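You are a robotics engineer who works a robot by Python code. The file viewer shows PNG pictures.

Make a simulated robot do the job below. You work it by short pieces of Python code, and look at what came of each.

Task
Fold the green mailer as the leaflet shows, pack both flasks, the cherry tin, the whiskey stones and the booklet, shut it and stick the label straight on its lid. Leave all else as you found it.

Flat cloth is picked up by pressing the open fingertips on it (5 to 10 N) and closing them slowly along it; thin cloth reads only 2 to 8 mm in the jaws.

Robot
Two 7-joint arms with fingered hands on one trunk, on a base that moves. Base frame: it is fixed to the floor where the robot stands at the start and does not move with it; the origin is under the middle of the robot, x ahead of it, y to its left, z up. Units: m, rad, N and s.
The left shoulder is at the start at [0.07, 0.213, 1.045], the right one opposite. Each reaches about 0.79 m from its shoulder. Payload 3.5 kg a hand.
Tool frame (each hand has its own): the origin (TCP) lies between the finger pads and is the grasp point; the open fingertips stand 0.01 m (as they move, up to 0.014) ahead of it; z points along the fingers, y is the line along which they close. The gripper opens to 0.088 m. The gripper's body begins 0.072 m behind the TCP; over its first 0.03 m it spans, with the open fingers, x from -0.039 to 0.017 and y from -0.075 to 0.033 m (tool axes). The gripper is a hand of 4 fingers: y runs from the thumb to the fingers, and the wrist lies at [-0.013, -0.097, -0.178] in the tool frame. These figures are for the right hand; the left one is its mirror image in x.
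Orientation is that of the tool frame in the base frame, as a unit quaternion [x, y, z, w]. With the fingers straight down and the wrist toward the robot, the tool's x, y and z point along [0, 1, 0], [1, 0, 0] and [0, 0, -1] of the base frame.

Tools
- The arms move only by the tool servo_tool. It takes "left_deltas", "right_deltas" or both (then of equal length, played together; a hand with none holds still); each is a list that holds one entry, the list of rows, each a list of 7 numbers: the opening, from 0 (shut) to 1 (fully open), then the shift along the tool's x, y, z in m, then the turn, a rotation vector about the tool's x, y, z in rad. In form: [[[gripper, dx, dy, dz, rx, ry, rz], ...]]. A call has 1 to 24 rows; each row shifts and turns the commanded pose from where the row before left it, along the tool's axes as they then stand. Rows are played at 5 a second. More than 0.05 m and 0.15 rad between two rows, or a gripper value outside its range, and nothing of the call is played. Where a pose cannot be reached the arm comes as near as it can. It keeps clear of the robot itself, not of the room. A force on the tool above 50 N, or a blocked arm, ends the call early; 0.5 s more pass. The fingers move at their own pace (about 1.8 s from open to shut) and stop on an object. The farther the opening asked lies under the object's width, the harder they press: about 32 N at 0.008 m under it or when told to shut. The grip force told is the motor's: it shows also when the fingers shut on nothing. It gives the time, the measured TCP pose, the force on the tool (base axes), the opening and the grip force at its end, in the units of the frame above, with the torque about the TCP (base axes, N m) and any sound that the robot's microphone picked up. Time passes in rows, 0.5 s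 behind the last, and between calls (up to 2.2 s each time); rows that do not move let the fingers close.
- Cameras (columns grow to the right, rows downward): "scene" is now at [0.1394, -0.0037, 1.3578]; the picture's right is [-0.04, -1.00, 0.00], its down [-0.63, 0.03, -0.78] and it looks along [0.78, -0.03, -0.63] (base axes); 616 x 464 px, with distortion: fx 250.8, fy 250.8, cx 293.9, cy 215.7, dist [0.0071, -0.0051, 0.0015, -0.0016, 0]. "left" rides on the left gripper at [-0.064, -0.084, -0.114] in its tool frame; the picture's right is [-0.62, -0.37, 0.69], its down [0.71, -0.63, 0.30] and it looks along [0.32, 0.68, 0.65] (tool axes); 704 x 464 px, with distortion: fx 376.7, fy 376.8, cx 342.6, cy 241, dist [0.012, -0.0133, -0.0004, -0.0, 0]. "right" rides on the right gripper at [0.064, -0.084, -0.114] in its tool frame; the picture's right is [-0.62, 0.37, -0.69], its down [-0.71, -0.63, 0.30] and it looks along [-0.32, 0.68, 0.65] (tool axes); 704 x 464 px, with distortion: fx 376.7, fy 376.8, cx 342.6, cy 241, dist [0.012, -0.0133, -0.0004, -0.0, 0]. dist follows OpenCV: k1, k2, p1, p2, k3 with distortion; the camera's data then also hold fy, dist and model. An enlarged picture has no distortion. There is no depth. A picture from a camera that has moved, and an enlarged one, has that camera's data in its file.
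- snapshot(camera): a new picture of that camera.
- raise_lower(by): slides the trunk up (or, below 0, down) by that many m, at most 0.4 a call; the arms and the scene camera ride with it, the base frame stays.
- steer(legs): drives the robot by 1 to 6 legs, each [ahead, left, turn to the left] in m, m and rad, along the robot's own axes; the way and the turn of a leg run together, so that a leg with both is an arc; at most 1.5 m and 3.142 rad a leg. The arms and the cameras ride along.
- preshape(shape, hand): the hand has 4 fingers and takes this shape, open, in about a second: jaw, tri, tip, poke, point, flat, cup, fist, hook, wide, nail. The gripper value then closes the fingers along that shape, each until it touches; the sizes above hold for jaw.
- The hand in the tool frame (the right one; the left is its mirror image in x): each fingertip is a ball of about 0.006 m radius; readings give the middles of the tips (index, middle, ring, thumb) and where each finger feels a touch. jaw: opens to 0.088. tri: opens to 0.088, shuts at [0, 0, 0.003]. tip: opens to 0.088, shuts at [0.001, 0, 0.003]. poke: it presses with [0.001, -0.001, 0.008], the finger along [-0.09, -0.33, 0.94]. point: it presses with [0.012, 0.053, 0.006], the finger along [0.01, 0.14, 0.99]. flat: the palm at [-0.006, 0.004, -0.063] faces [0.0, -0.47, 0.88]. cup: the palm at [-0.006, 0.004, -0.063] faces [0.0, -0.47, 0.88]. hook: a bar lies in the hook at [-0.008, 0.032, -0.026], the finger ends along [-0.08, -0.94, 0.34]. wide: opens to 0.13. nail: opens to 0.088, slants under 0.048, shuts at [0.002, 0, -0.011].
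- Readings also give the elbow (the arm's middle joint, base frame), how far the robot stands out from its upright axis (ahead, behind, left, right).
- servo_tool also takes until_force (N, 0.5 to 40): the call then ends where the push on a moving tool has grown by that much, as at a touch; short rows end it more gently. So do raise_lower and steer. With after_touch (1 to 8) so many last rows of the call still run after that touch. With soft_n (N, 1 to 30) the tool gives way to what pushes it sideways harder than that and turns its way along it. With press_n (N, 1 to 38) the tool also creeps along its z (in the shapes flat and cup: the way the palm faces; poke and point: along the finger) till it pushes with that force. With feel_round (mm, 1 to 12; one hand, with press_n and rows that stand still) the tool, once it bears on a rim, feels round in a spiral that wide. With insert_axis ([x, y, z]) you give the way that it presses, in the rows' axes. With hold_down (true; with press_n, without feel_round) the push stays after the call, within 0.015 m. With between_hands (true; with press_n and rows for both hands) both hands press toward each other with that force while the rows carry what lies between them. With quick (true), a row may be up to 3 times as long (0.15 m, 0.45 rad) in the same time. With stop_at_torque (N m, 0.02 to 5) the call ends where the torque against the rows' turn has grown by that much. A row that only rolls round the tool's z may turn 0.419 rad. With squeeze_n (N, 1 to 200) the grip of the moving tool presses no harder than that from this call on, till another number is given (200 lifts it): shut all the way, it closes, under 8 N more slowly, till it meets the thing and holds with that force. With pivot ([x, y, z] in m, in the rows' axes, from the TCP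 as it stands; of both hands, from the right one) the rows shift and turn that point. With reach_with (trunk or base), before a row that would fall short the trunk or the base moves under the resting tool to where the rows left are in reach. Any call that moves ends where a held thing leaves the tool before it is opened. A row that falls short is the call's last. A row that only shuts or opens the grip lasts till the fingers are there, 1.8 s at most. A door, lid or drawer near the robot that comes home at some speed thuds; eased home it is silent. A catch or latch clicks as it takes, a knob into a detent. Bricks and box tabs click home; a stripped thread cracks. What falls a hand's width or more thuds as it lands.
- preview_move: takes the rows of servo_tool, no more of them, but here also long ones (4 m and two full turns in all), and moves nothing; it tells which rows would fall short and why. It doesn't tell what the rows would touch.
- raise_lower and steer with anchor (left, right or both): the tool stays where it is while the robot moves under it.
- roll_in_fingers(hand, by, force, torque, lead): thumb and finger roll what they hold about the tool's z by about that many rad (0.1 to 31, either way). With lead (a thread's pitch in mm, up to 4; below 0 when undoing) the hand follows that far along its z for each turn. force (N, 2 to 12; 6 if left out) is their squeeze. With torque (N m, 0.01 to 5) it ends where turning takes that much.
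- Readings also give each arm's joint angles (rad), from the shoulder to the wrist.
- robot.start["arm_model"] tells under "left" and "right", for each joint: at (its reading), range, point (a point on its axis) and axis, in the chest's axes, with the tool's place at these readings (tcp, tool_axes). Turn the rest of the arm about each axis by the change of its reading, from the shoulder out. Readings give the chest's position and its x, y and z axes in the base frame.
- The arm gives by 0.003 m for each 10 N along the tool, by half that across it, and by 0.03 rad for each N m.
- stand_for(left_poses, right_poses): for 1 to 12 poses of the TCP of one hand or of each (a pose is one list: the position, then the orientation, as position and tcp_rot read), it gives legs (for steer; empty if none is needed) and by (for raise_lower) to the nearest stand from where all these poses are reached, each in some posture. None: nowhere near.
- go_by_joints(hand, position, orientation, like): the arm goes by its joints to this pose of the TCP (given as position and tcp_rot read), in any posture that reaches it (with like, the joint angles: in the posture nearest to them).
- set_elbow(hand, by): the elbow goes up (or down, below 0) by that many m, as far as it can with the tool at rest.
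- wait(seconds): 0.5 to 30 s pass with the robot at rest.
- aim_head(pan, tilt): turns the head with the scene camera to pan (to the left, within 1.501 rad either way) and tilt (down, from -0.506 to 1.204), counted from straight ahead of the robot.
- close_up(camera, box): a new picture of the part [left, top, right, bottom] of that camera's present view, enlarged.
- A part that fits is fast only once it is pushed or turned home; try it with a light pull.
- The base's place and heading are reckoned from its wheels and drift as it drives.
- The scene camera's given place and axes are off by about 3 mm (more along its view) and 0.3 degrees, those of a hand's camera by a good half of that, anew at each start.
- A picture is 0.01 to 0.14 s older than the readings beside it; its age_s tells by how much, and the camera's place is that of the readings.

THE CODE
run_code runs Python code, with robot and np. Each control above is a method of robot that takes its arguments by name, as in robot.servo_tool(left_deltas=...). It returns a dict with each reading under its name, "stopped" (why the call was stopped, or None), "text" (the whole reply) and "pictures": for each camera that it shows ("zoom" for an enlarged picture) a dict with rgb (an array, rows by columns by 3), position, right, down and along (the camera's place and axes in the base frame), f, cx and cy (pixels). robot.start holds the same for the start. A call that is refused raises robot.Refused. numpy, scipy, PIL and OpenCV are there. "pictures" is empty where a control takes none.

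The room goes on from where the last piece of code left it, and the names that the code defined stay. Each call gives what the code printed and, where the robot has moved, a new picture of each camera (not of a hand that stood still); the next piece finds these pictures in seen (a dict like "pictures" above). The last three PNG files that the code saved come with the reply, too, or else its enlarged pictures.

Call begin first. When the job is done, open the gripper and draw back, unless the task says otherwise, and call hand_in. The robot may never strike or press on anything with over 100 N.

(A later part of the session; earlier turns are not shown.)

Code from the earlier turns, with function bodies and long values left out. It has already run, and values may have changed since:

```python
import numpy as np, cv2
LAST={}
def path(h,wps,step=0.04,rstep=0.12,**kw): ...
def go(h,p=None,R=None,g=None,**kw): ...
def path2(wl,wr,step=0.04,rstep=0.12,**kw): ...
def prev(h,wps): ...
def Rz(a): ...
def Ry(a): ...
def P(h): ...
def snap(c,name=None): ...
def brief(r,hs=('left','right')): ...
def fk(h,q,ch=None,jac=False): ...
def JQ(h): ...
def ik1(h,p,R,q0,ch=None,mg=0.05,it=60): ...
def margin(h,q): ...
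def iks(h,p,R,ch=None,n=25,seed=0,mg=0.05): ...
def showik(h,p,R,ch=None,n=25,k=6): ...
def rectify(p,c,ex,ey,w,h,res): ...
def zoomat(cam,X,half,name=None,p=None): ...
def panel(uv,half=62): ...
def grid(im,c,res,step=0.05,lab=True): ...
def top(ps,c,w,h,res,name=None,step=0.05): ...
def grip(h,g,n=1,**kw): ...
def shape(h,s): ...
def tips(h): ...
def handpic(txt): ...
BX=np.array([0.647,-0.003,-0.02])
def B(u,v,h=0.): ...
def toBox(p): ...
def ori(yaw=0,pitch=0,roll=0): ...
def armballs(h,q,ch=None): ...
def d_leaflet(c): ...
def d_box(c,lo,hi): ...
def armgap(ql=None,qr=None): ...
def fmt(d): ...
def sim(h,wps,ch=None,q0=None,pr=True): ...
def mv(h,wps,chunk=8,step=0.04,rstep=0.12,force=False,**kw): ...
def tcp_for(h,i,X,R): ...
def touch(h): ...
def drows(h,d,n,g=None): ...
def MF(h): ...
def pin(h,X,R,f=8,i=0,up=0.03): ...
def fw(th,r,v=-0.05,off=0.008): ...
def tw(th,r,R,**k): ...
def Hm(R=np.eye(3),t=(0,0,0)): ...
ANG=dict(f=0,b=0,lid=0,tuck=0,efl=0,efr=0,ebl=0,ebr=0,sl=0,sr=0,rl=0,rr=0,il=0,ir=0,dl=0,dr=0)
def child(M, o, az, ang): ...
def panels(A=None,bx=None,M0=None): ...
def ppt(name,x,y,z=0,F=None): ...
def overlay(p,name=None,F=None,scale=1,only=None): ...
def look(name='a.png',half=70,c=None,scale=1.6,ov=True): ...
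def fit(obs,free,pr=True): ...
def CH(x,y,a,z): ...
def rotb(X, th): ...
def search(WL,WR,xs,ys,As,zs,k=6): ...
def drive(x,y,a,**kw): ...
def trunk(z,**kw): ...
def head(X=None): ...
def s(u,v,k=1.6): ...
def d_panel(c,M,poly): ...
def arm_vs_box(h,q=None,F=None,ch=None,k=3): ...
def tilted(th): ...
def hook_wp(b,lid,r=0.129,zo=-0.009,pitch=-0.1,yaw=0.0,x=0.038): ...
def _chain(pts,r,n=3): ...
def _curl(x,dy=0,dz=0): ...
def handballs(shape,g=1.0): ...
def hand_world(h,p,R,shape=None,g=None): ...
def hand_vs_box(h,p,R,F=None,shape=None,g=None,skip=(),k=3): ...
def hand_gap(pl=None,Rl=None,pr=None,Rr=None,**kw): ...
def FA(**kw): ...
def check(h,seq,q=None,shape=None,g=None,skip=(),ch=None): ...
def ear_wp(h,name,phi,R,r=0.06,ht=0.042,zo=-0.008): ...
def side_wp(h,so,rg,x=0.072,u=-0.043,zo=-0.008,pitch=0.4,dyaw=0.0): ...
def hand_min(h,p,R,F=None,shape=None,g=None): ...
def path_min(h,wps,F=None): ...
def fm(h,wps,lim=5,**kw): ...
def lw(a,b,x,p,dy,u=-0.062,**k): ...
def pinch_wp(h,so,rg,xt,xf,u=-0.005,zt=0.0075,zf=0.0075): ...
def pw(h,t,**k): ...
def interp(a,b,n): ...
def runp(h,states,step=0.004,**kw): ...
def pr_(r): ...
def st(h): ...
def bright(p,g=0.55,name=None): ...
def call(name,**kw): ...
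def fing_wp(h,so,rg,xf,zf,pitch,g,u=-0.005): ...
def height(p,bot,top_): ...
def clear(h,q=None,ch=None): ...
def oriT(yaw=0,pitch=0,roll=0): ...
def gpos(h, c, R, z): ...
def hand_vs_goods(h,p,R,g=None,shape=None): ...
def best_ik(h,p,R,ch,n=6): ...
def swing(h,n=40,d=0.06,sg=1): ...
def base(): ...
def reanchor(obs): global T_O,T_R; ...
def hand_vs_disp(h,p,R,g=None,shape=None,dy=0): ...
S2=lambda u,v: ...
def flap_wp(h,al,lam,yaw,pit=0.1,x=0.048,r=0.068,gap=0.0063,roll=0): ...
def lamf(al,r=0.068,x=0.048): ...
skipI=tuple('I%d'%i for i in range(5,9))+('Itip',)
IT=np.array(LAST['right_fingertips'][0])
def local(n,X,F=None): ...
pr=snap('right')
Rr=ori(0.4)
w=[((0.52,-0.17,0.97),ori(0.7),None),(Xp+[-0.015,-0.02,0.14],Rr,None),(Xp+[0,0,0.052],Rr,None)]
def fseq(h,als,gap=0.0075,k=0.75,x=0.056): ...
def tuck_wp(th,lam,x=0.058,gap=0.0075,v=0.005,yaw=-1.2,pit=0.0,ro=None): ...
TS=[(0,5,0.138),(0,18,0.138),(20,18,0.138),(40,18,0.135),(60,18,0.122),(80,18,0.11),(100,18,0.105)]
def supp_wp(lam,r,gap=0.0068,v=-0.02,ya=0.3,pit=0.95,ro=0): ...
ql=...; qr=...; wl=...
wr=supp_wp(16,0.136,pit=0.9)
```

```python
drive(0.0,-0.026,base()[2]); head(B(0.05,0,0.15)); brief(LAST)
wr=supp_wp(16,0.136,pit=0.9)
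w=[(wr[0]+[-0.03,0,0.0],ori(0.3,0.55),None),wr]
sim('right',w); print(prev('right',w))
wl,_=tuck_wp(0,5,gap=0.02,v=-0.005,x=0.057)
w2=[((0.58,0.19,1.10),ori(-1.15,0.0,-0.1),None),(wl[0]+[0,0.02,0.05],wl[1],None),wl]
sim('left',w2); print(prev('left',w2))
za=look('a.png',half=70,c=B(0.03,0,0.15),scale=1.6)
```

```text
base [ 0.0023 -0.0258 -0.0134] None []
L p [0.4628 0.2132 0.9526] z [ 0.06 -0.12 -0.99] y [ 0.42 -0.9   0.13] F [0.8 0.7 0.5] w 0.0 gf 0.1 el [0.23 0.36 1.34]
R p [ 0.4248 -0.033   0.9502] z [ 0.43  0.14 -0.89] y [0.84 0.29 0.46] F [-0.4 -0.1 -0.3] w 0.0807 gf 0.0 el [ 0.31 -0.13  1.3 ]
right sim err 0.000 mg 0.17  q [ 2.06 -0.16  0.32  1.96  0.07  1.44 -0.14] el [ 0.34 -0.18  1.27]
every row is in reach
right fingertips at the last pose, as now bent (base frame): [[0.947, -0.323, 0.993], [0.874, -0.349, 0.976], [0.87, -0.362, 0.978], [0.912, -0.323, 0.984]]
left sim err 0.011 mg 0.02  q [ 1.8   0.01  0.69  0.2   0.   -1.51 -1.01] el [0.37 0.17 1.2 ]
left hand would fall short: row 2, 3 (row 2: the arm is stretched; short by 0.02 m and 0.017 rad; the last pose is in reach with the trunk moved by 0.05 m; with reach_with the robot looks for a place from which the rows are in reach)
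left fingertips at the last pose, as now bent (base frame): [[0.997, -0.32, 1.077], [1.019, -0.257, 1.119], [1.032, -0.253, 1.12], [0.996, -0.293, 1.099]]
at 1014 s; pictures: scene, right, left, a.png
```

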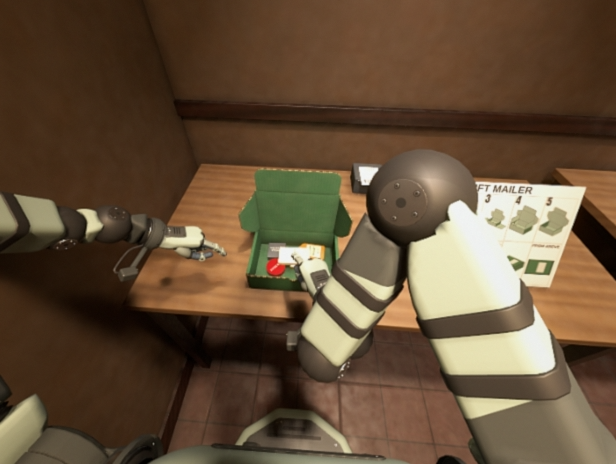

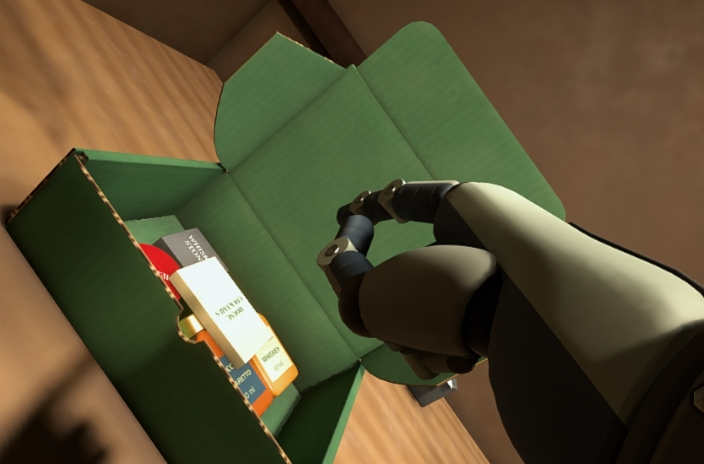

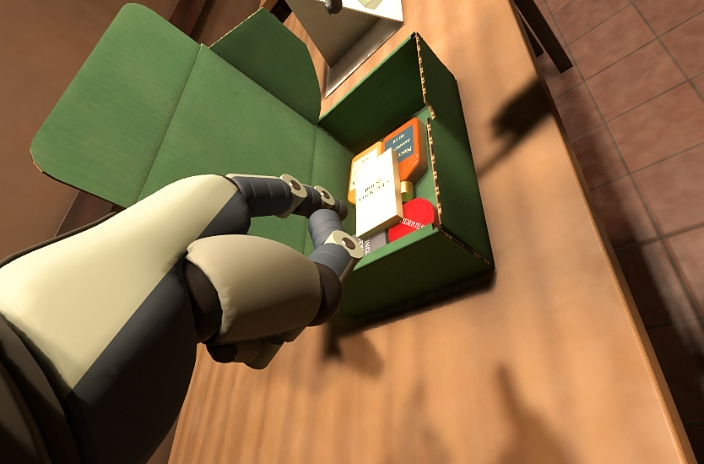

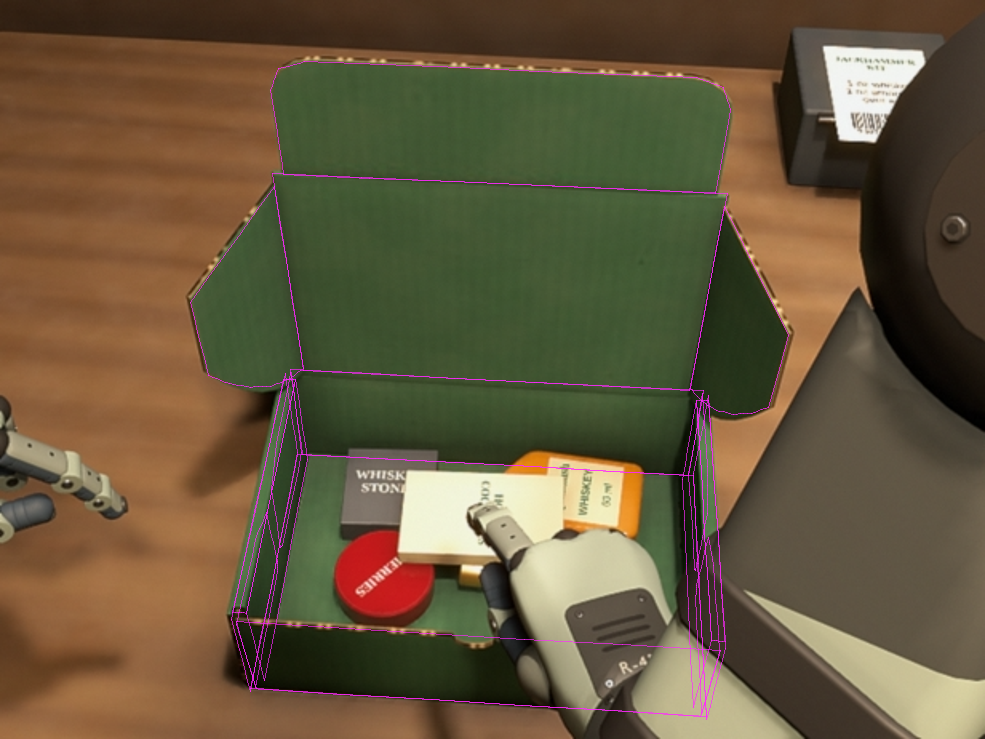

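```python
fm('right',w,lim=3)
res=[]
for yaw in (-0.3,-0.6,-0.9):
  for pit in (-0.3,-0.15,0):
    for ro in (-0.25,-0.1,0.05):
        wl,F=tuck_wp(0,5,gap=0.0075,v=-0.005,x=0.06,yaw=yaw,pit=pit,ro=ro); wl2,F2=tuck_wp(3,16,gap=0.0075,v=-0.005,x=0.06,yaw=yaw,pit=pit,ro=ro)
        q,e=ik1('left',wl[0]+[0.012,0,0.035],wl[1],np.array([2.2,0.1,0,1.0,0,-1.0,-0.5]),None,0.02)
        print(yaw,pit,ro,'e%.0f mg%.2f q4 %.2f'%(e*1000,margin('left',q),q[3]),hand_vs_box('left',wl[0],wl[1],F,'point',1.0,('Itip',),k=1),hand_vs_box('left',wl2[0],wl2[1],F2,'point',1.0,skipI,k=1))
```

```text
R p [ 0.5764 -0.0473  0.9515] z [ 0.75  0.22 -0.62] y [0.6  0.17 0.78] F [0.3 0.5 0.2] w 0.0807 gf 0.0 el [ 0.34 -0.19  1.27]
   q [ 2.06 -0.16  0.35  1.96  0.19  1.44 -0.04] 
   min lid-Itip:25 I8/Itip:158
-0.3 -0.3 -0.25 e0 mg0.40 q4 0.96 tuck-I8:2 tuck-M3:13
-0.3 -0.3 -0.1 e0 mg0.30 q4 0.96 tuck-I8:2 tuck-Ttip:14
-0.3 -0.3 0.05 e0 mg0.19 q4 0.96 tuck-I8:2 tuck-Ttip:14
-0.3 -0.15 -0.25 e0 mg0.46 q4 1.23 tuck-I8:2 tuck-R3:10
-0.3 -0.15 -0.1 e0 mg0.35 q4 1.23 tuck-I6:3 tuck-Ttip:14
-0.3 -0.15 0.05 e0 mg0.24 q4 1.23 tuck-I6:2 tuck-I4:13
-0.3 0 -0.25 e0 mg0.47 q4 1.44 tuck-I6:1 tuck-R3:8
-0.3 0 -0.1 e0 mg0.39 q4 1.44 tuck-I6:1 tuck-I4:12
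-0.3 0 0.05 e0 mg0.28 q4 1.43 tuck-I6:0 tuck-I4:11
-0.6 -0.3 -0.25 e0 mg0.39 q4 0.64 tuck-I8:2 tuck-Ttip:13
-0.6 -0.3 -0.1 e0 mg0.33 q4 0.77 tuck-I8:2 tuck-Ttip:14
-0.6 -0.3 0.05 e0 mg0.25 q4 0.88 tuck-I8:2 tuck-Ttip:14
-0.6 -0.15 -0.25 e0 mg0.49 q4 1.00 tuck-I8:2 tuck-M3:10
-0.6 -0.15 -0.1 e0 mg0.41 q4 1.08 tuck-I8:2 tuck-Ttip:12
-0.6 -0.15 0.05 e0 mg0.32 q4 1.15 tuck-I6:2 tuck-Ttip:13
-0.6 0 -0.25 e0 mg0.57 q4 1.23 tuck-I6:2 tuck-M3:5
-0.6 0 -0.1 e0 mg0.48 q4 1.30 tuck-I6:1 tuck-M3:9
-0.6 0 0.05 e0 mg0.39 q4 1.36 tuck-I6:0 tuck-I4:12
-0.9 -0.3 -0.25 e19 mg0.38 q4 0.45 tuck-I8:2 tuck-Ttip:13
-0.9 -0.3 -0.1 e0 mg0.16 q4 0.20 tuck-I8:2 tuck-Ttip:13
-0.9 -0.3 0.05 e0 mg0.29 q4 0.69 tuck-I6:2 tuck-Ttip:13
-0.9 -0.15 -0.25 e0 mg0.45 q4 0.53 tuck-I8:2 tuck-Ttip:10
-0.9 -0.15 -0.1 e0 mg0.44 q4 0.78 tuck-I8:1 tuck-Ttip:10
-0.9 -0.15 0.05 e0 mg0.38 q4 0.97 tuck-I6:1 tuck-Ttip:11
-0.9 0 -0.25 e0 mg0.57 q4 0.88 tuck-I8:1 tuck-M5:5
-0.9 0 -0.1 e0 mg0.53 q4 1.03 tuck-I6:2 tuck-Ttip:8
-0.9 0 0.05 e0 mg0.47 q4 1.17 tuck-I6:0 tuck-Ttip:9
at 1017 s; pictures: scene, right
```

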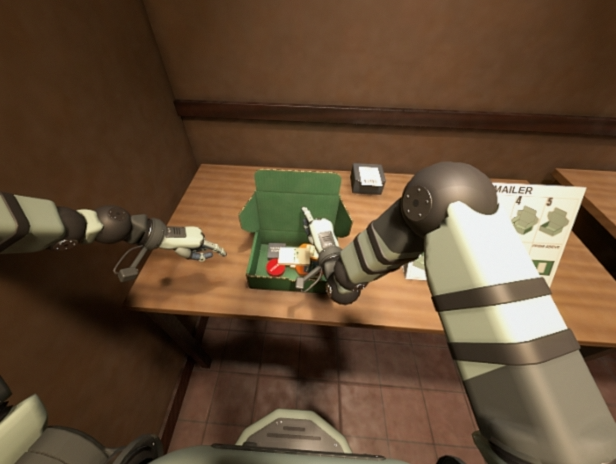

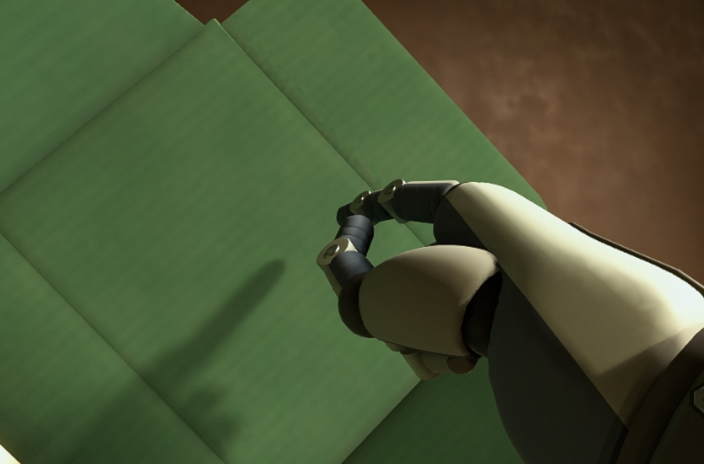

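```python
def tw(th,lam,gap=0.0075,x=0.058):
    return tuck_wp(th,lam,x=x,gap=gap,v=-0.012,yaw=-0.6,pit=np.interp(th+lam,[5,30,110],[-0.22,-0.22,0.0]),ro=np.interp(th+lam,[5,30,110],[-0.1,-0.1,0.05]))
TS=[(0,5,0.136),(3,16,0.136),(12,16,0.136),(22,16,0.136),(32,16,0.135),(42,16,0.13),(52,16,0.122),(62,16,0.115),(72,16,0.11),(82,16,0.107)]
qr=JQ('right'); ql=np.array([2.2,0.1,0,1.0,0,-1.0,-0.5])
for th,lam,r in TS[::2]+TS[-1:]:
    wl,F=tw(th,lam); wr=supp_wp(16,r,pit=0.9)
    ql,el_=ik1('left',wl[0],wl[1],ql,None,0.02); qr,er=ik1('right',wr[0],wr[1],qr,None,0.02)
    print(th,lam,'L e%.0f mg%.2f'%(el_*1000,margin('left',ql)),hand_vs_box('left',wl[0],wl[1],F,'point',1,skipI,k=1),'| R e%.0f mg%.2f'%(er*1000,margin('right',qr)),hand_vs_box('right',wr[0],wr[1],F,'point',1,skipI,k=2),hand_gap(wl[0],wl[1],wr[0],wr[1],sl='point',sr='point'),'%.3f'%armgap(ql,qr))
wl,_=tw(0,5,gap=0.018)
w2=[((0.55,0.19,1.12),ori(-0.8,-0.05,-0.1),None),(wl[0]+[0,0.02,0.045],wl[1],None),wl]
sim('left',w2); fm('left',w2,chunk=4); print(armgap())
za=look('a.png',half=70,c=B(0.03,0,0.2),scale=1.6)
```

```text
0 5 L e0 mg0.38 tuck-Ttip:10 | R e0 mg0.23 lid-I4:48 tuck-I4:50 Itip/I6:79 0.126
12 16 L e0 mg0.41 tuck-Ttip:12 | R e0 mg0.23 lid-I4:19 tuck-I4:20 Itip/I3:56 0.100
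32 16 L e0 mg0.38 tuck-Ttip:15 | R e0 mg0.23 tuck-I4:18 lid-I4:19 Itip/I3:46 0.088
52 16 L e0 mg0.34 tuck-Ttip:20 | R e0 mg0.21 lid-I4:19 tuck-I3:24 Itip/I1:43 0.085
72 16 L e0 mg0.33 tuck-Ttip:24 | R e0 mg0.19 lid-I4:19 tuck-P00:23 Itip/I1:37 0.079
82 16 L e0 mg0.34 tuck-Ttip:26 | R e0 mg0.19 tuck-P00:14 lid-I4:19 Itip/I1:31 0.074
left sim err 0.000 mg 0.29  q [ 2.31 -0.03  0.34  1.05 -0.02 -0.92 -0.36] el [0.31 0.17 1.34]
L p [0.6158 0.0181 1.0874] z [-0.23  0.05 -0.97] y [ 0.78 -0.59 -0.22] F [-0.7  0.2  0.1] w 0.0 gf 0.1 el [0.31 0.17 1.34]
   q [ 2.33 -0.03  0.34  1.08 -0.04 -0.9  -0.35] 
   min tuck-Ttip:7 Itip/I8:84
0.12992041602796014
at 1022 s; pictures: scene, left, a.png
```

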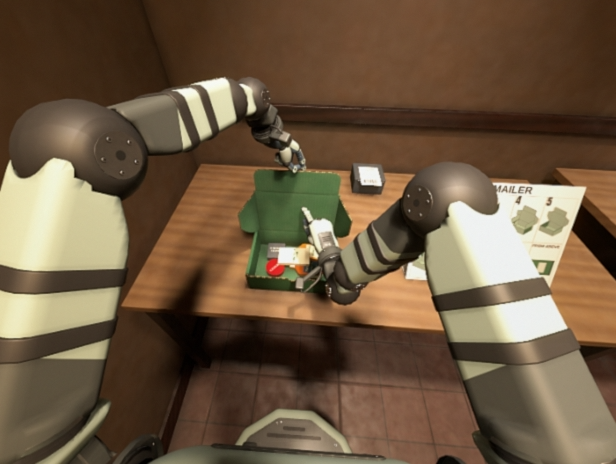

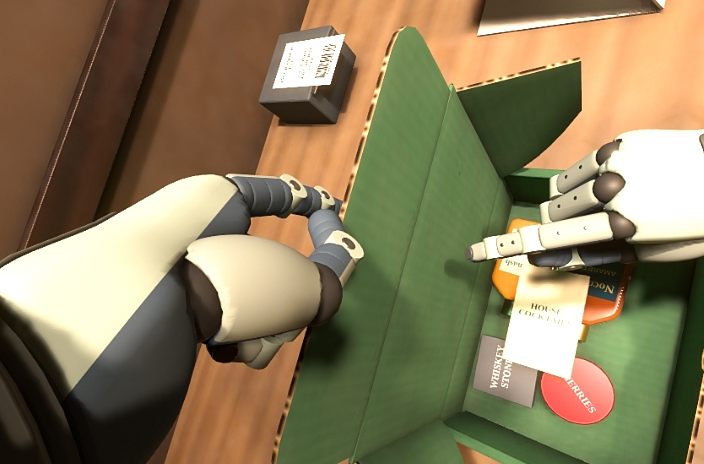

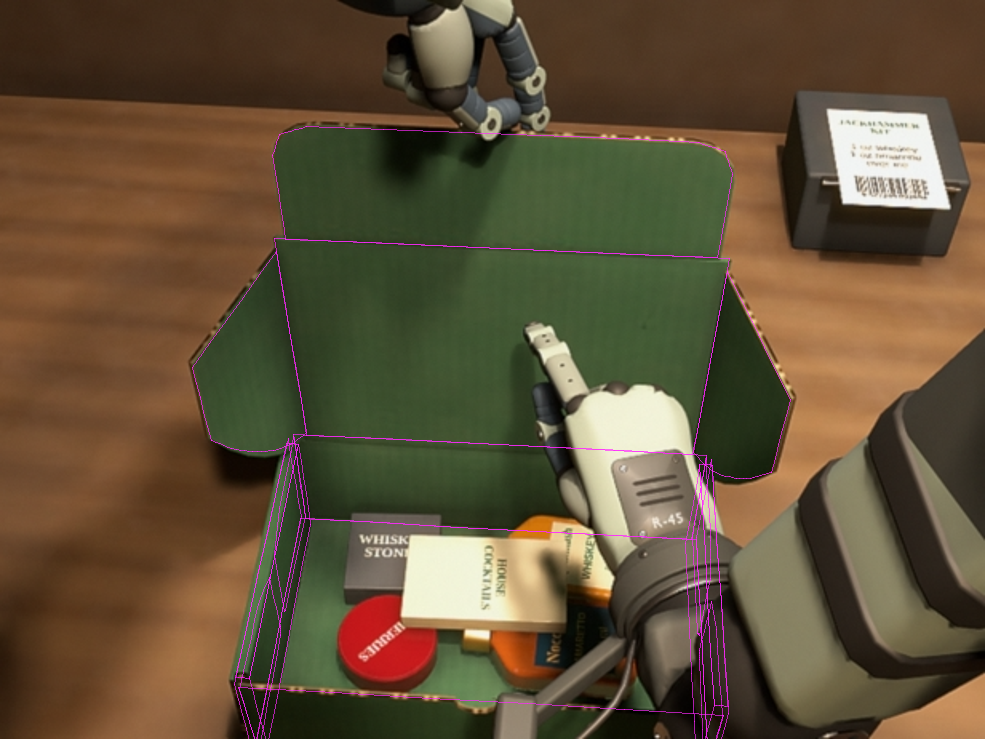

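```python
seq=TS[:5]
path2([tw(th,lam)[0] for th,lam,r in seq],[supp_wp(16,r,pit=0.9) for th,lam,r in seq],step=0.008,rstep=0.06)
call('wait',seconds=0.6); print(MF('left'),MF('right'),touch('left'),touch('right'))
ANG.update(lid=16,tuck=32)
zs=look('a.png',half=70,c=B(0.03,0,0.15),scale=1.6); pl=snap('left'); overlay(pl,'b.png',scale=1.6,only=['lid','dl','dr','tuck'])
```

```text
L p [0.5406 0.0231 1.0701] z [-0.17  0.04 -0.98] y [ 0.8  -0.58 -0.16] F [4.9 1.  1.7] w 0.0 gf 0.0 el [0.25 0.19 1.39]
R p [ 0.5745 -0.0457  0.9473] z [ 0.76  0.22 -0.61] y [0.59 0.17 0.79] F [-5.8 -0.6  0. ] w 0.0807 gf 0.1 el [ 0.34 -0.18  1.26]
[ 5.8463 -0.3183  1.13  ] [-6.9719 -0.2233 -0.24  ] [[-0.0127, 0.0512, 0.0018], None, None, None] [[0.0091, 0.0569, 0.0041], None, None, None]
at 1025 s; pictures: scene, right, left, a.png, b.png
```

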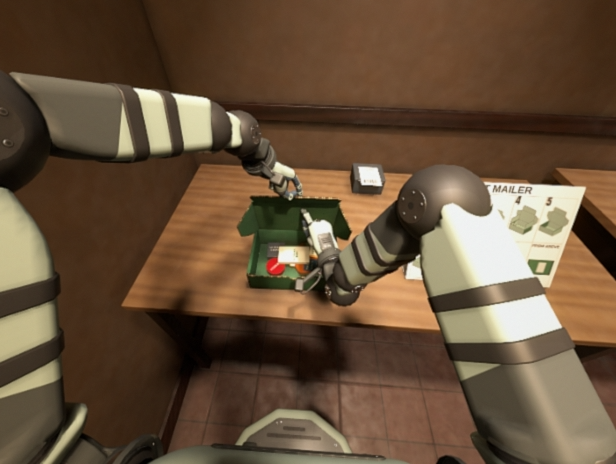

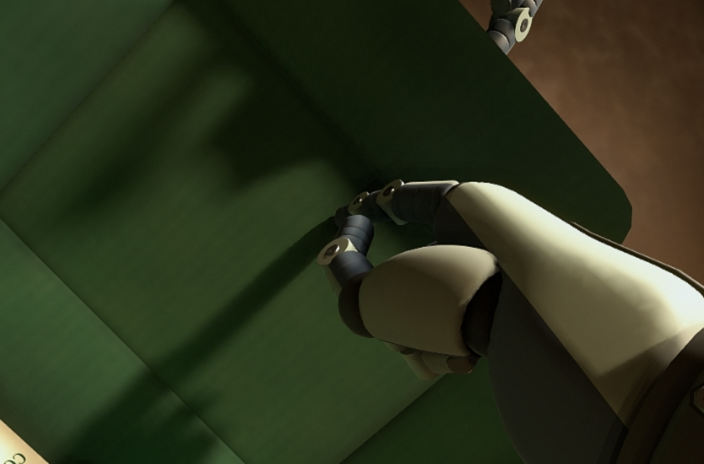

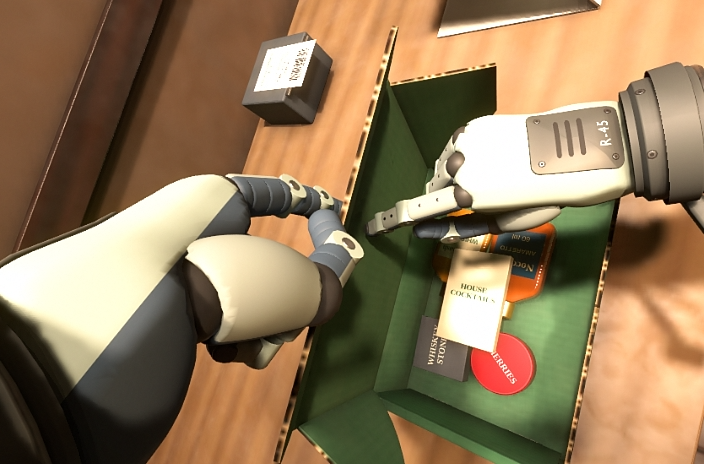

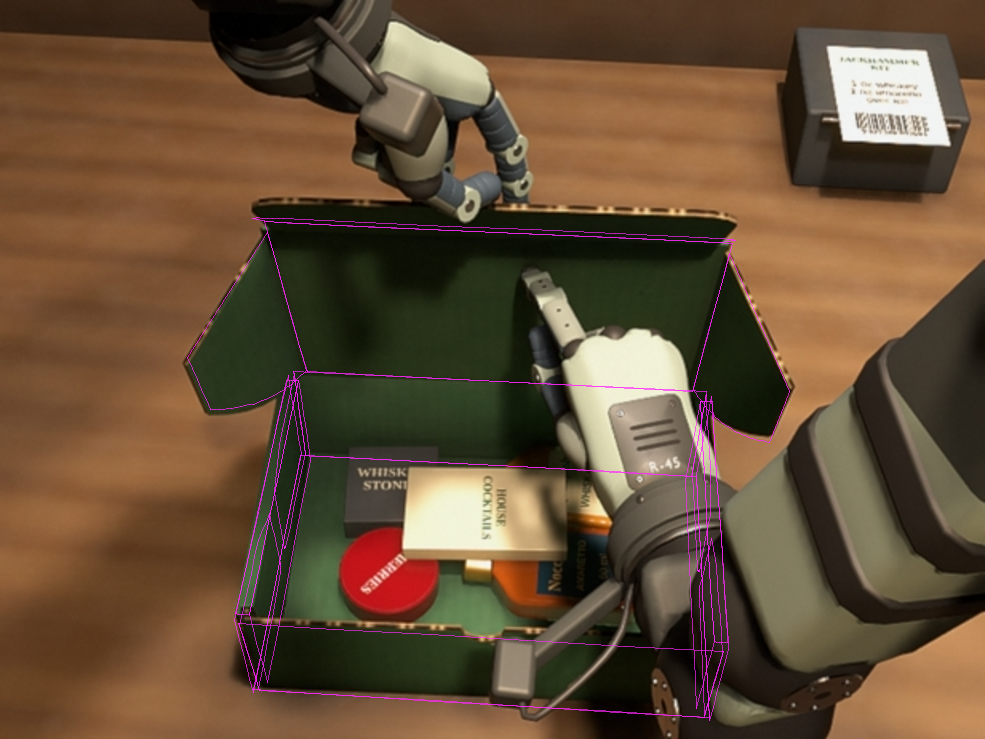

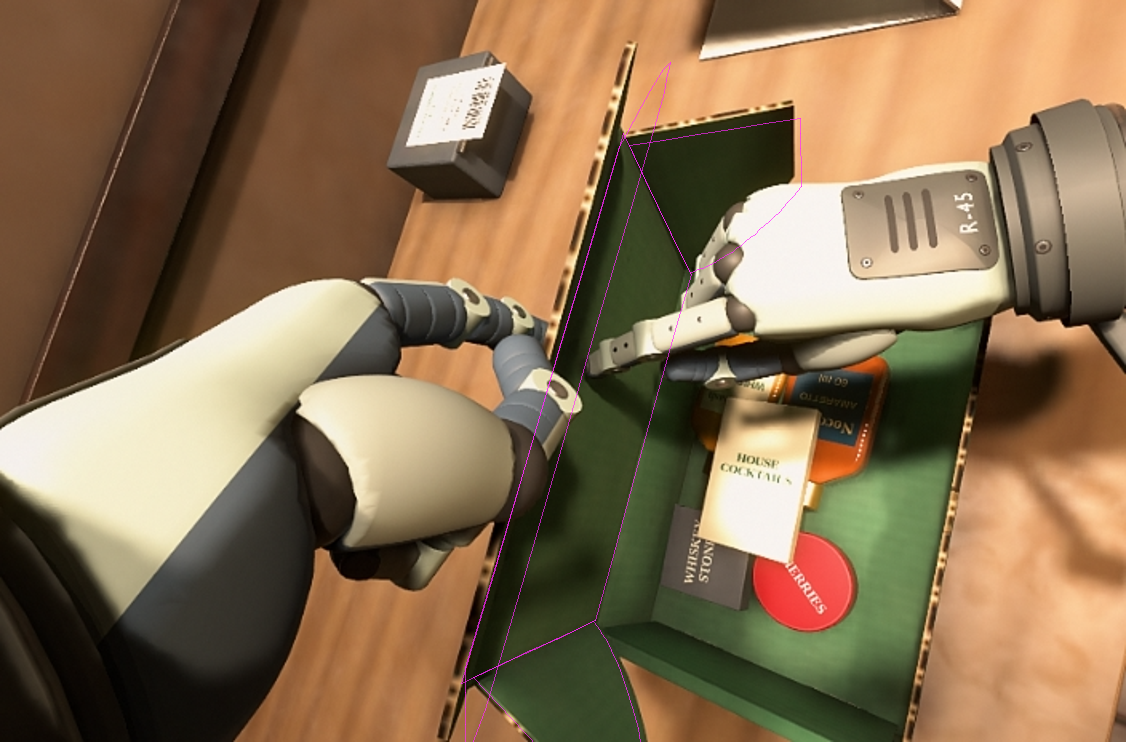

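```python
fit([(pl,s(631,43),'tuck',(.072,-.09)),(pl,s(624,132),'lid',(.159,-.114)),(pl,s(466,682),'lid',(.159,.114)),(zs,s(270,200),'tuck',(.072,.09)),(zs,s(716,214),'tuck',(.072,-.09))],['lid','tuck'])
print(local('tuck',tips('left')[0]),local('lid',tips('right')[0]),LAST['left_fingertips'][0],LAST['right_fingertips'][0])
print(toBox(P('left')-tw(32,16)[0][0]+B(0,0,0)))
```

```text
BX [ 0.5582 -0.006  -0.024 ] {'lid': np.float64(16.9), 'tuck': np.float64(21.3)} res mm [9.4 2.  1.3 6.7 6.4]
[ 0.0556 -0.0113 -0.0043] [ 0.1346 -0.0185  0.0088] [-0.0122, 0.0531, 0.0003] [0.0117, 0.0519, -0.0002]
[0.0041 0.0018 0.0008]
at 1025 s; pictures: none, as the robot has not moved
```

```python
seq=TS[5:8]
path2([tw(th,lam,x=0.055,gap=0.004)[0] for th,lam,r in seq],[supp_wp(16,r,pit=0.9) for th,lam,r in seq],step=0.006,rstep=0.06)
call('wait',seconds=0.6); print(MF('left'),MF('right'),touch('left'),touch('right'))
ANG.update(lid=17,tuck=58)
zs=look('a.png',half=70,c=B(0.03,0,0.15),scale=1.6); pl=snap('left'); overlay(pl,'b.png',scale=1.6,only=['lid','dl','dr','tuck']); print(local('tuck',tips('left')[0]))
```

```text
L p [0.5187 0.021  1.0397] z [-0.08  0.04 -1.  ] y [ 0.81 -0.58 -0.09] F [ 1.4 -0.   3.7] w 0.0804 gf 0.0 el [0.25 0.19 1.4 ]
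R p [ 0.582  -0.048   0.9305] z [ 0.76  0.22 -0.61] y [0.59 0.16 0.79] F [-4.3 -0.1  0.8] w 0.0807 gf 0.1 el [ 0.35 -0.17  1.25]
[ 1.2689 -0.2252  3.62  ] [-2.9791  0.2091  0.5   ] [[-0.0135, 0.0527, 0.0056], None, None, None] [[0.0085, 0.0562, 0.0056], None, None, None]
[ 0.0559 -0.0137 -0.0015]
at 1028 s; pictures: scene, right, left, a.png, b.png
```

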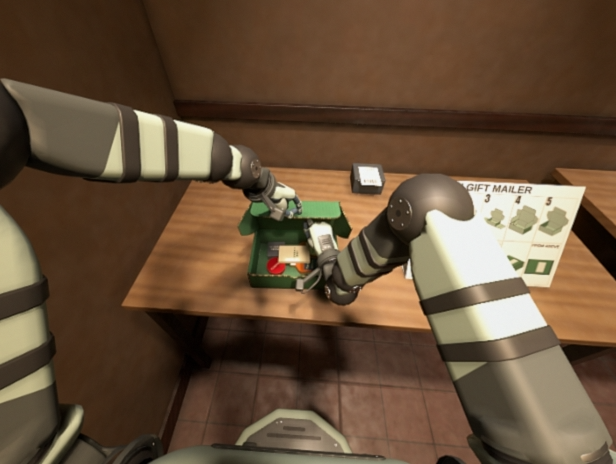

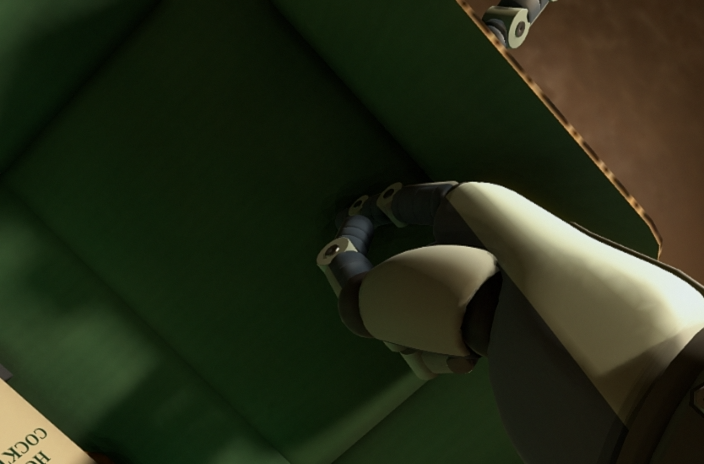

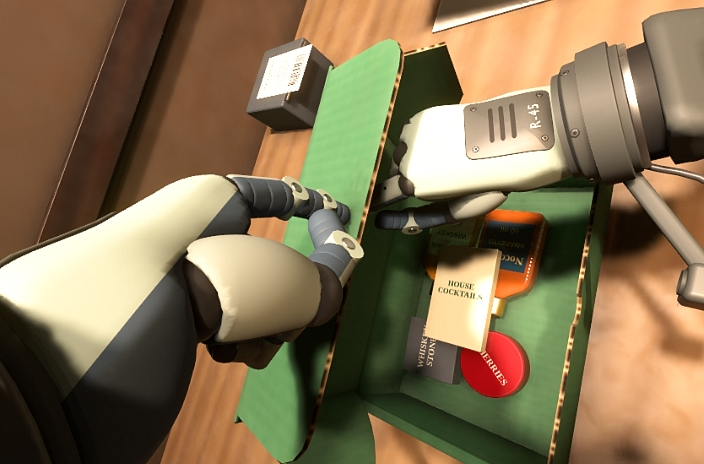

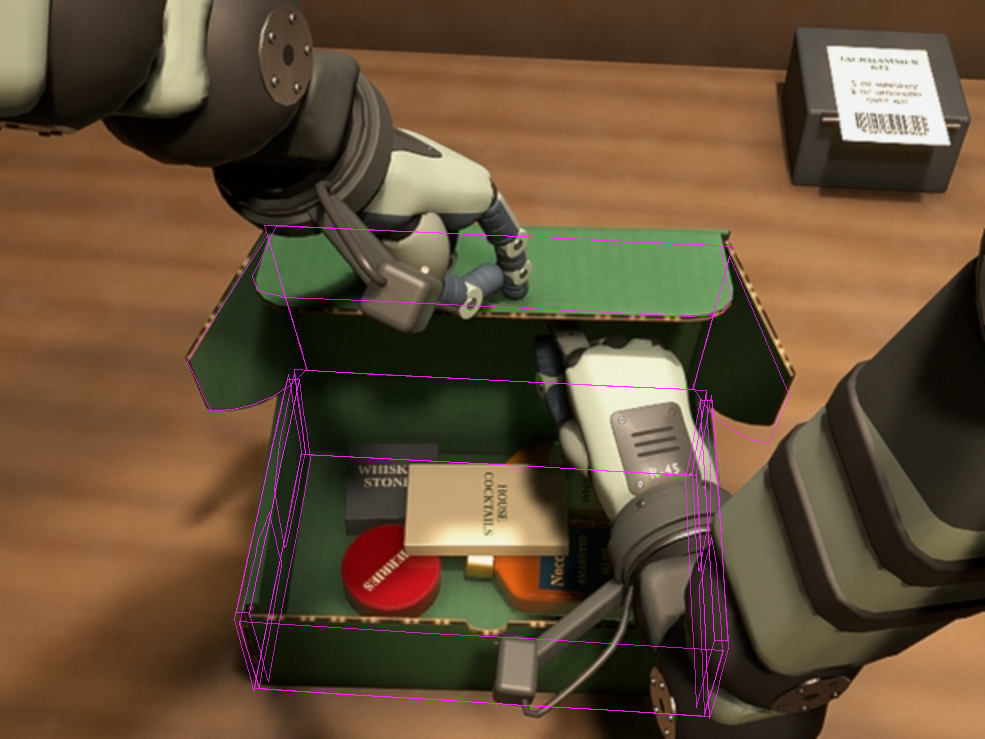

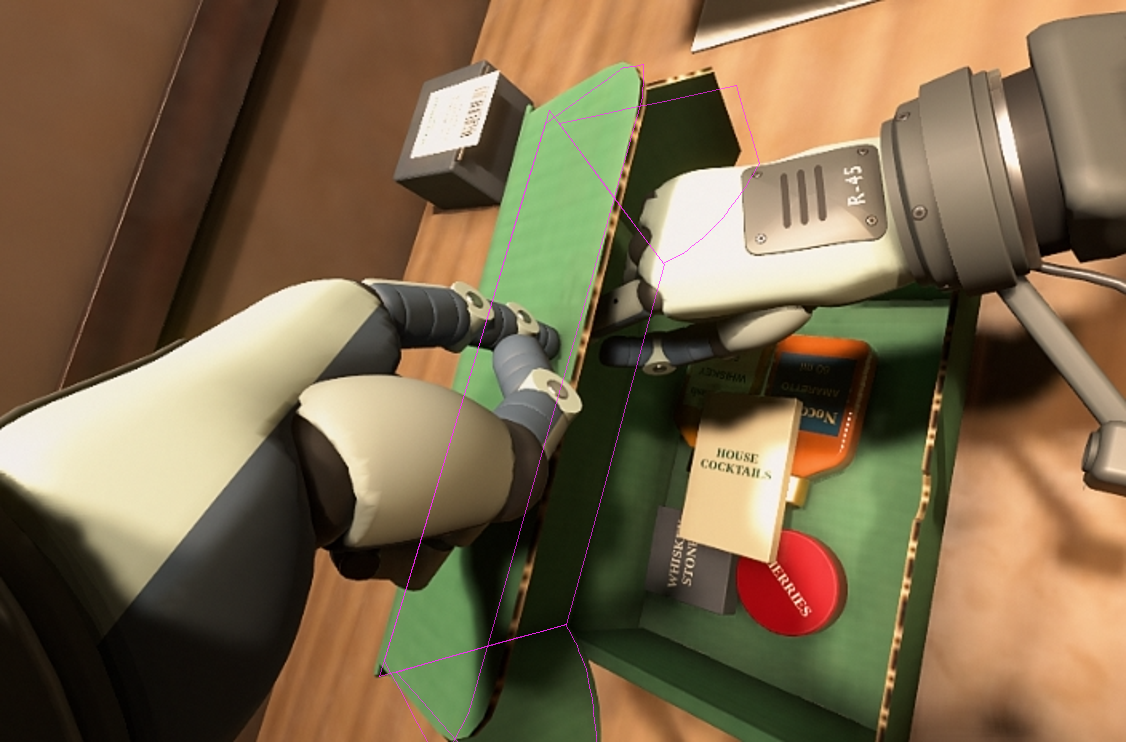

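```python
BX[:]=[0.5615,-0.0075,0.004]; ANG.update(lid=17,tuck=62); print(local('tuck',tips('left')[0]),local('lid',tips('right')[0]))
seq=[(70,17,0.11),(78,17,0.104)]
path2([tw(th,lam,x=0.057,gap=0.0065)[0] for th,lam,r in seq],[supp_wp(17,r,pit=0.92) for th,lam,r in seq],step=0.006,rstep=0.06)
call('wait',seconds=0.6); print(MF('left'),MF('right'))
go('right',P('right')+[-0.02,-0.003,-0.005],step=0.005); call('wait',seconds=0.6); print(MF('left'),MF('right'))
ANG.update(lid=18,tuck=78)
zs=look('a.png',half=70,c=B(0.03,0,0.15),scale=1.6); pl=snap('left'); overlay(pl,'b.png',scale=1.6,only=['lid','dl','dr','tuck']); print(local('tuck',tips('left')[0]))
```

```text
[ 0.0592 -0.0119 -0.0045] [ 0.1156 -0.0223  0.0073]
L p [0.5139 0.0212 1.0218] z [-0.02  0.05 -1.  ] y [ 0.83 -0.56 -0.04] F [0.9 0.5 2.8] w 0.0001 gf 0.1 el [0.25 0.18 1.4 ]
R p [ 0.5883 -0.0478  0.9193] z [ 0.75  0.24 -0.61] y [0.58 0.18 0.79] F [-2.  -0.5  1. ] w 0.0002 gf 0.0 el [ 0.34 -0.16  1.24]
[0.8647 0.6219 3.03  ] [-1.9318  0.0721  0.19  ]
R p [ 0.5697 -0.0504  0.9119] z [ 0.75  0.24 -0.61] y [0.58 0.18 0.79] F [ 0.1 -0.7 -0.7] w 0.0806 gf 0.0 el [ 0.35 -0.16  1.24]
[-0.765   0.5607  3.56  ] [-0.1529 -0.204   0.04  ]
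[ 0.053  -0.0095 -0.007 ]
at 1032 s; pictures: scene, right, left, a.png, b.png
```

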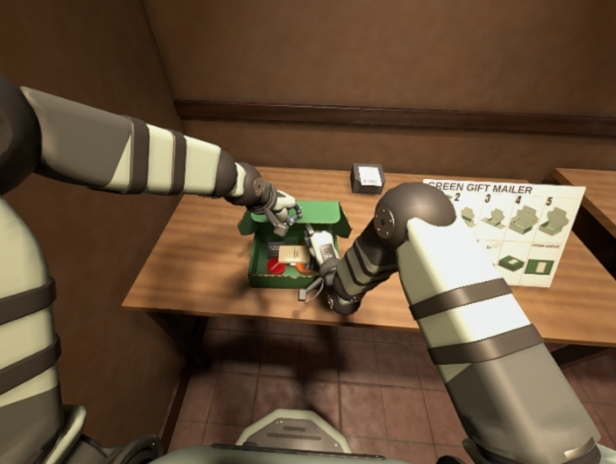

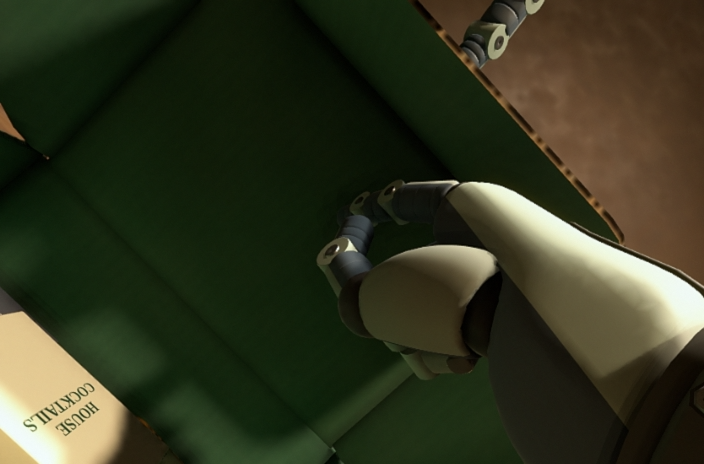

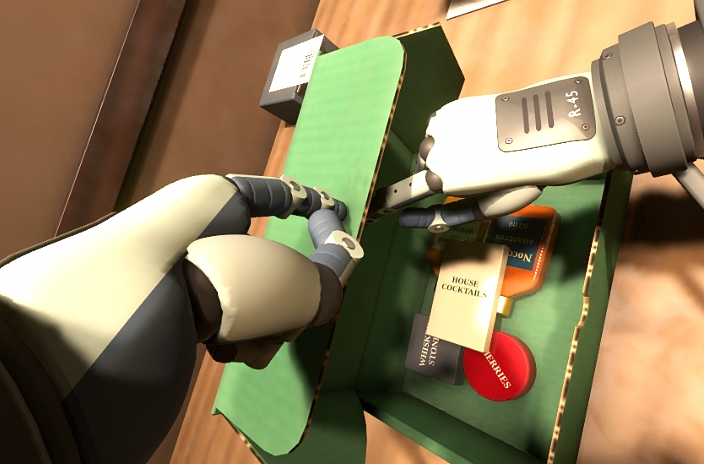

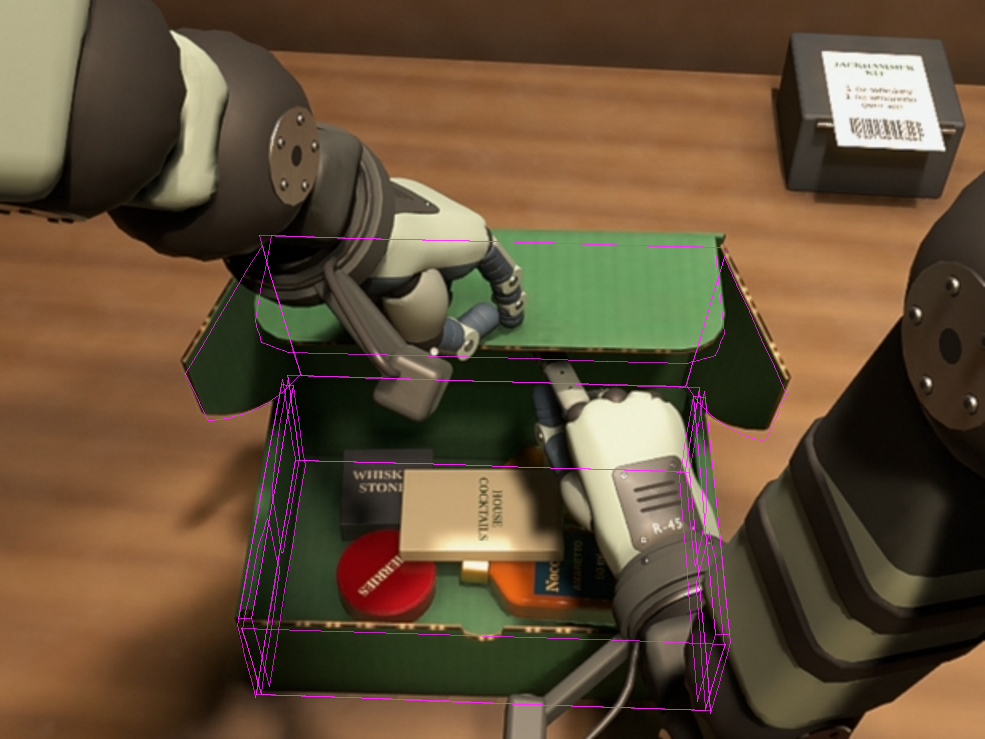

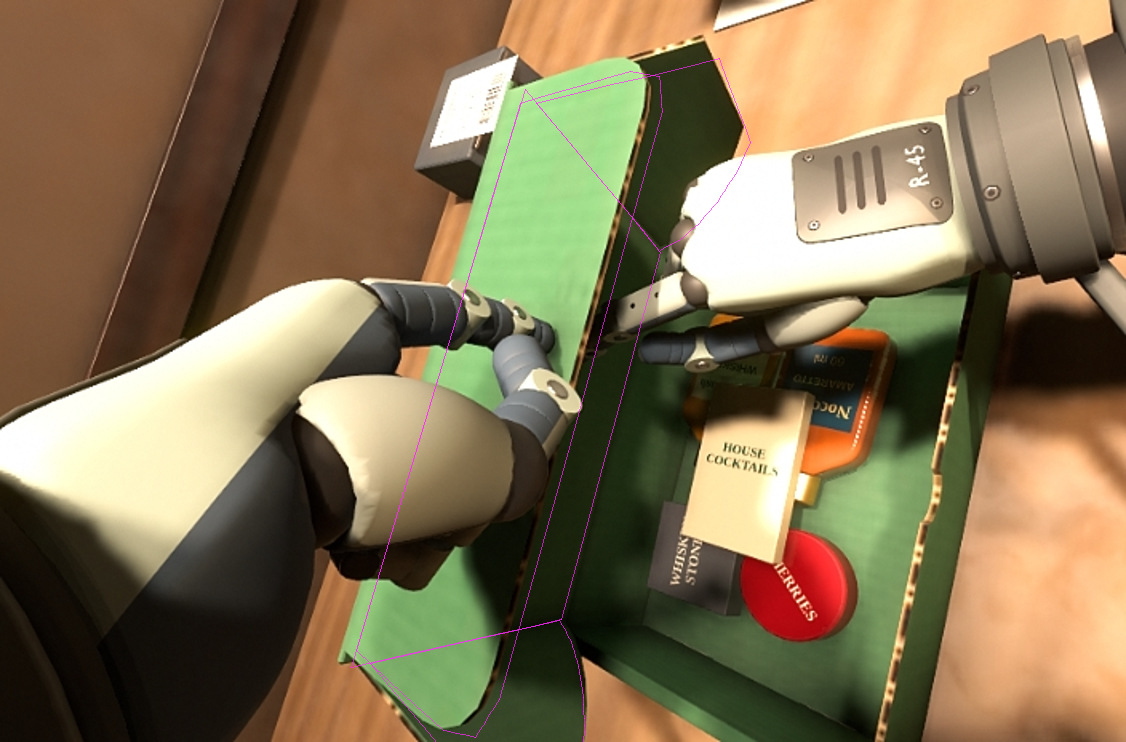

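```python
BX[:]=[0.5635,-0.008,0.018]; ANG.update(lid=17.5,tuck=78); print(local('tuck',tips('left')[0]))
fm('right',[(P('right')+[-0.05,-0.02,0.01],None,None),((0.47,-0.20,0.97),ori(0.8,0.3),None)],lim=3)
path('left',[tw(th,17.5,x=0.056,gap=0.007)[0] for th in (84,90,95)],step=0.006,rstep=0.06)
call('wait',seconds=0.6); print(MF('left'))
pl0=snap('left')
path('left',[tw(th,15,x=0.056,gap=0.009)[0] for th in (85,70,55)]+[(tw(55,12,x=0.056,gap=0.03)[0][0],None,None)],step=0.008,rstep=0.06)
ANG.update(lid=10,tuck=62)
fm('left',[((0.52,0.12,1.09),ori(-0.9,0.0),None),((0.50,0.22,1.02),ori(-1.1,0.1),None)])
zs=look('a.png',half=70,c=B(0.03,0,0.13),scale=1.6); pl=snap('left'); overlay(pl,'b.png',scale=1.6); pr=snap('right'); overlay(pr,'c.png',scale=1.6)
```

```text
[ 0.0566 -0.0088 -0.0064]
right hand would fall short: row 2 (row 2: the arm would meet the robot's body; short by 0.099 m and 0.541 rad; another posture of the arm reaches the last pose; with reach_with the robot looks for a place from which the rows are in reach)
right fingertips at the last pose, as now bent (base frame): [[0.815, -0.428, 0.986], [0.768, -0.485, 1.015], [0.773, -0.497, 1.019], [0.785, -0.444, 0.999]]
Traceback (most recent call last):
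  File "code191", line 2, in <module>
    fm('right',[(P('right')+[-0.05,-0.02,0.01],None,None),((0.47,-0.20,0.97),ori(0.8,0.3),None)],lim=3)
    ~~^^^^^^^^^^^^^^^^^^^^^^^^^^^^^^^^^^^^^^^^^^^^^^^^^^^^^^^^^^^^^^^^^^^^^^^^^^^^^^^^^^^^^^^^^^^^^^^^^
Stop: preview
at 1032 s; pictures: scene
```

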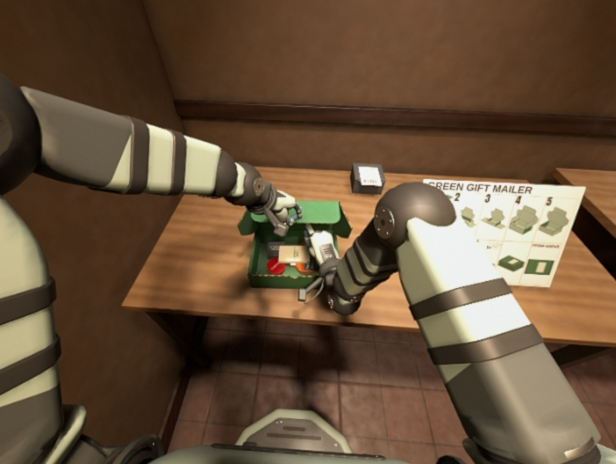

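```python
cands=[[(P('right')+[-0.05,-0.01,0.005],ori(0.3,0.7),None),((0.48,-0.09,0.93),ori(0.4,0.3),None),((0.48,-0.2,0.95),ori(0.8,0.1),None)],
[(P('right')+[-0.05,-0.01,0.005],ori(0.5,0.7),None),((0.49,-0.10,0.92),ori(0.9,0.3),None),((0.49,-0.2,0.95),ori(1.1,0.1),None)],
[(P('right')+[-0.06,-0.02,0.005],ori(0.3,0.8),None),((0.50,-0.20,0.93),ori(0.3,0.5),None)]]
for w in cands:
    print(prev('right',w)[:160]); sim('right',w); print(path_min('right',w))
print(JQ('right').round(2))
```

```text
every row is in reach
right fingertips at the last pose, as now bent (base frame): [[0.826, -0.429, 0.956], [0.785, -0.481, 0.998], [0.791, -0.493, 1.003], [0.7
right sim err 0.000 mg 0.02  q [ 2.42 -0.01 -0.39  2.07 -0.9   0.06 -0.91] el [ 0.29 -0.25  1.36]
((25.0, 'tuck-P10:25'), (42.0, 'Itip/I2:42'))
every row is in reach
right fingertips at the last pose, as now bent (base frame): [[0.823, -0.422, 0.956], [0.799, -0.484, 0.998], [0.808, -0.494, 1.003], [0.8
right sim err 0.165 mg 0.02  q [ 1.95 -0.38 -0.12  2.49  1.45  1.99  1.15] el [ 0.34 -0.13  1.23]
((25.0, 'tuck-P10:25'), (42.0, 'Itip/I2:42'))
right hand would fall short: row 2 (row 2: the arm would meet the robot's body; short by 0.066 m and 0.157 rad; another posture of the arm reaches the last pose
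right sim err 0.019 mg 0.02  q [ 1.94 -0.38 -0.13  2.3   1.45  1.68  1.68] el [ 0.34 -0.13  1.23]
((12.0, 'dr-Itip:12'), (43.0, 'Itip/I3:43'))
[ 1.95 -0.26  0.23  1.9   0.14  1.51  0.02]
at 1032 s; pictures: scene
```

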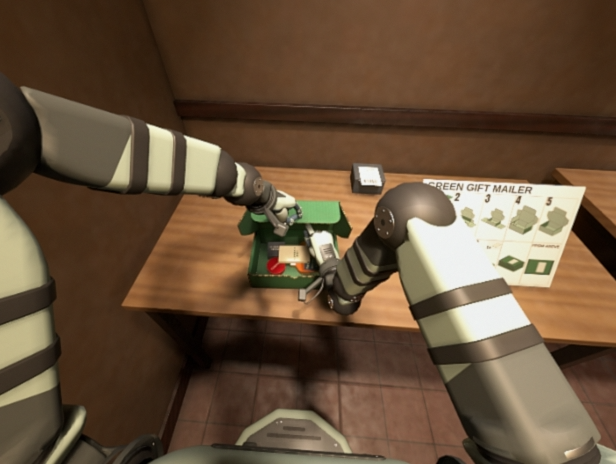

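```python
fm('right',cands[0],lim=3,chunk=3); print(armgap())
path('left',[tw(th,17.5,x=0.056,gap=0.007)[0] for th in (84,90,95)],step=0.006,rstep=0.06)
call('wait',seconds=0.6); print(MF('left'))
pl0=snap('left')
path('left',[tw(th,15,x=0.056,gap=0.009)[0] for th in (85,70,55)]+[(tw(55,12,x=0.056,gap=0.03)[0][0],None,None)],step=0.008,rstep=0.06)
ANG.update(lid=10,tuck=62)
fm('left',[((0.52,0.12,1.09),ori(-0.9,0.0),None),((0.50,0.22,1.02),ori(-1.1,0.1),None)])
zs=look('a.png',half=70,c=B(0.03,0,0.13),scale=1.6); pl=snap('left'); overlay(pl,'b.png',scale=1.6); pr=snap('right'); overlay(pr,'c.png',scale=1.6)
```

```text
R p [ 0.4786 -0.2006  0.9507] z [ 0.07  0.07 -0.99] y [0.68 0.72 0.1 ] F [ 0.  -0.1  0.5] w 0.0806 gf 0.1 el [ 0.27 -0.3   1.37]
   q [ 2.49  0.18 -0.21  2.1  -0.64  0.02 -0.99] 
   min tuck-P10:25 Itip/I2:42
0.1654753680893451
L p [0.5149 0.0182 1.0037] z [ 0.03  0.04 -1.  ] y [ 0.83 -0.55  0.  ] F [-1.3  0.3  3.8] w 0.0 gf 0.1 el [0.25 0.18 1.4 ]
[-1.0727 -0.2454  3.05  ]
L p [0.5509 0.0198 1.0739] z [-0.1   0.04 -0.99] y [ 0.83 -0.55 -0.11] F [ 0.2 -0.1 -0.3] w 0.0807 gf 0.1 el [0.25 0.18 1.4 ]
L p [0.5008 0.2218 1.0187] z [ 0.04 -0.09 -1.  ] y [ 0.47 -0.88  0.1 ] F [ 0.3 -0.1  0.3] w 0.0807 gf 0.0 el [0.22 0.35 1.36]
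   q [ 2.65  0.56 -0.12  1.83 -0.38 -0.59 -1.25] 
   min tuck-Itip:27 Itip/I4:182
at 1045 s; pictures: scene, right, left, a.png, b.png, c.png
```

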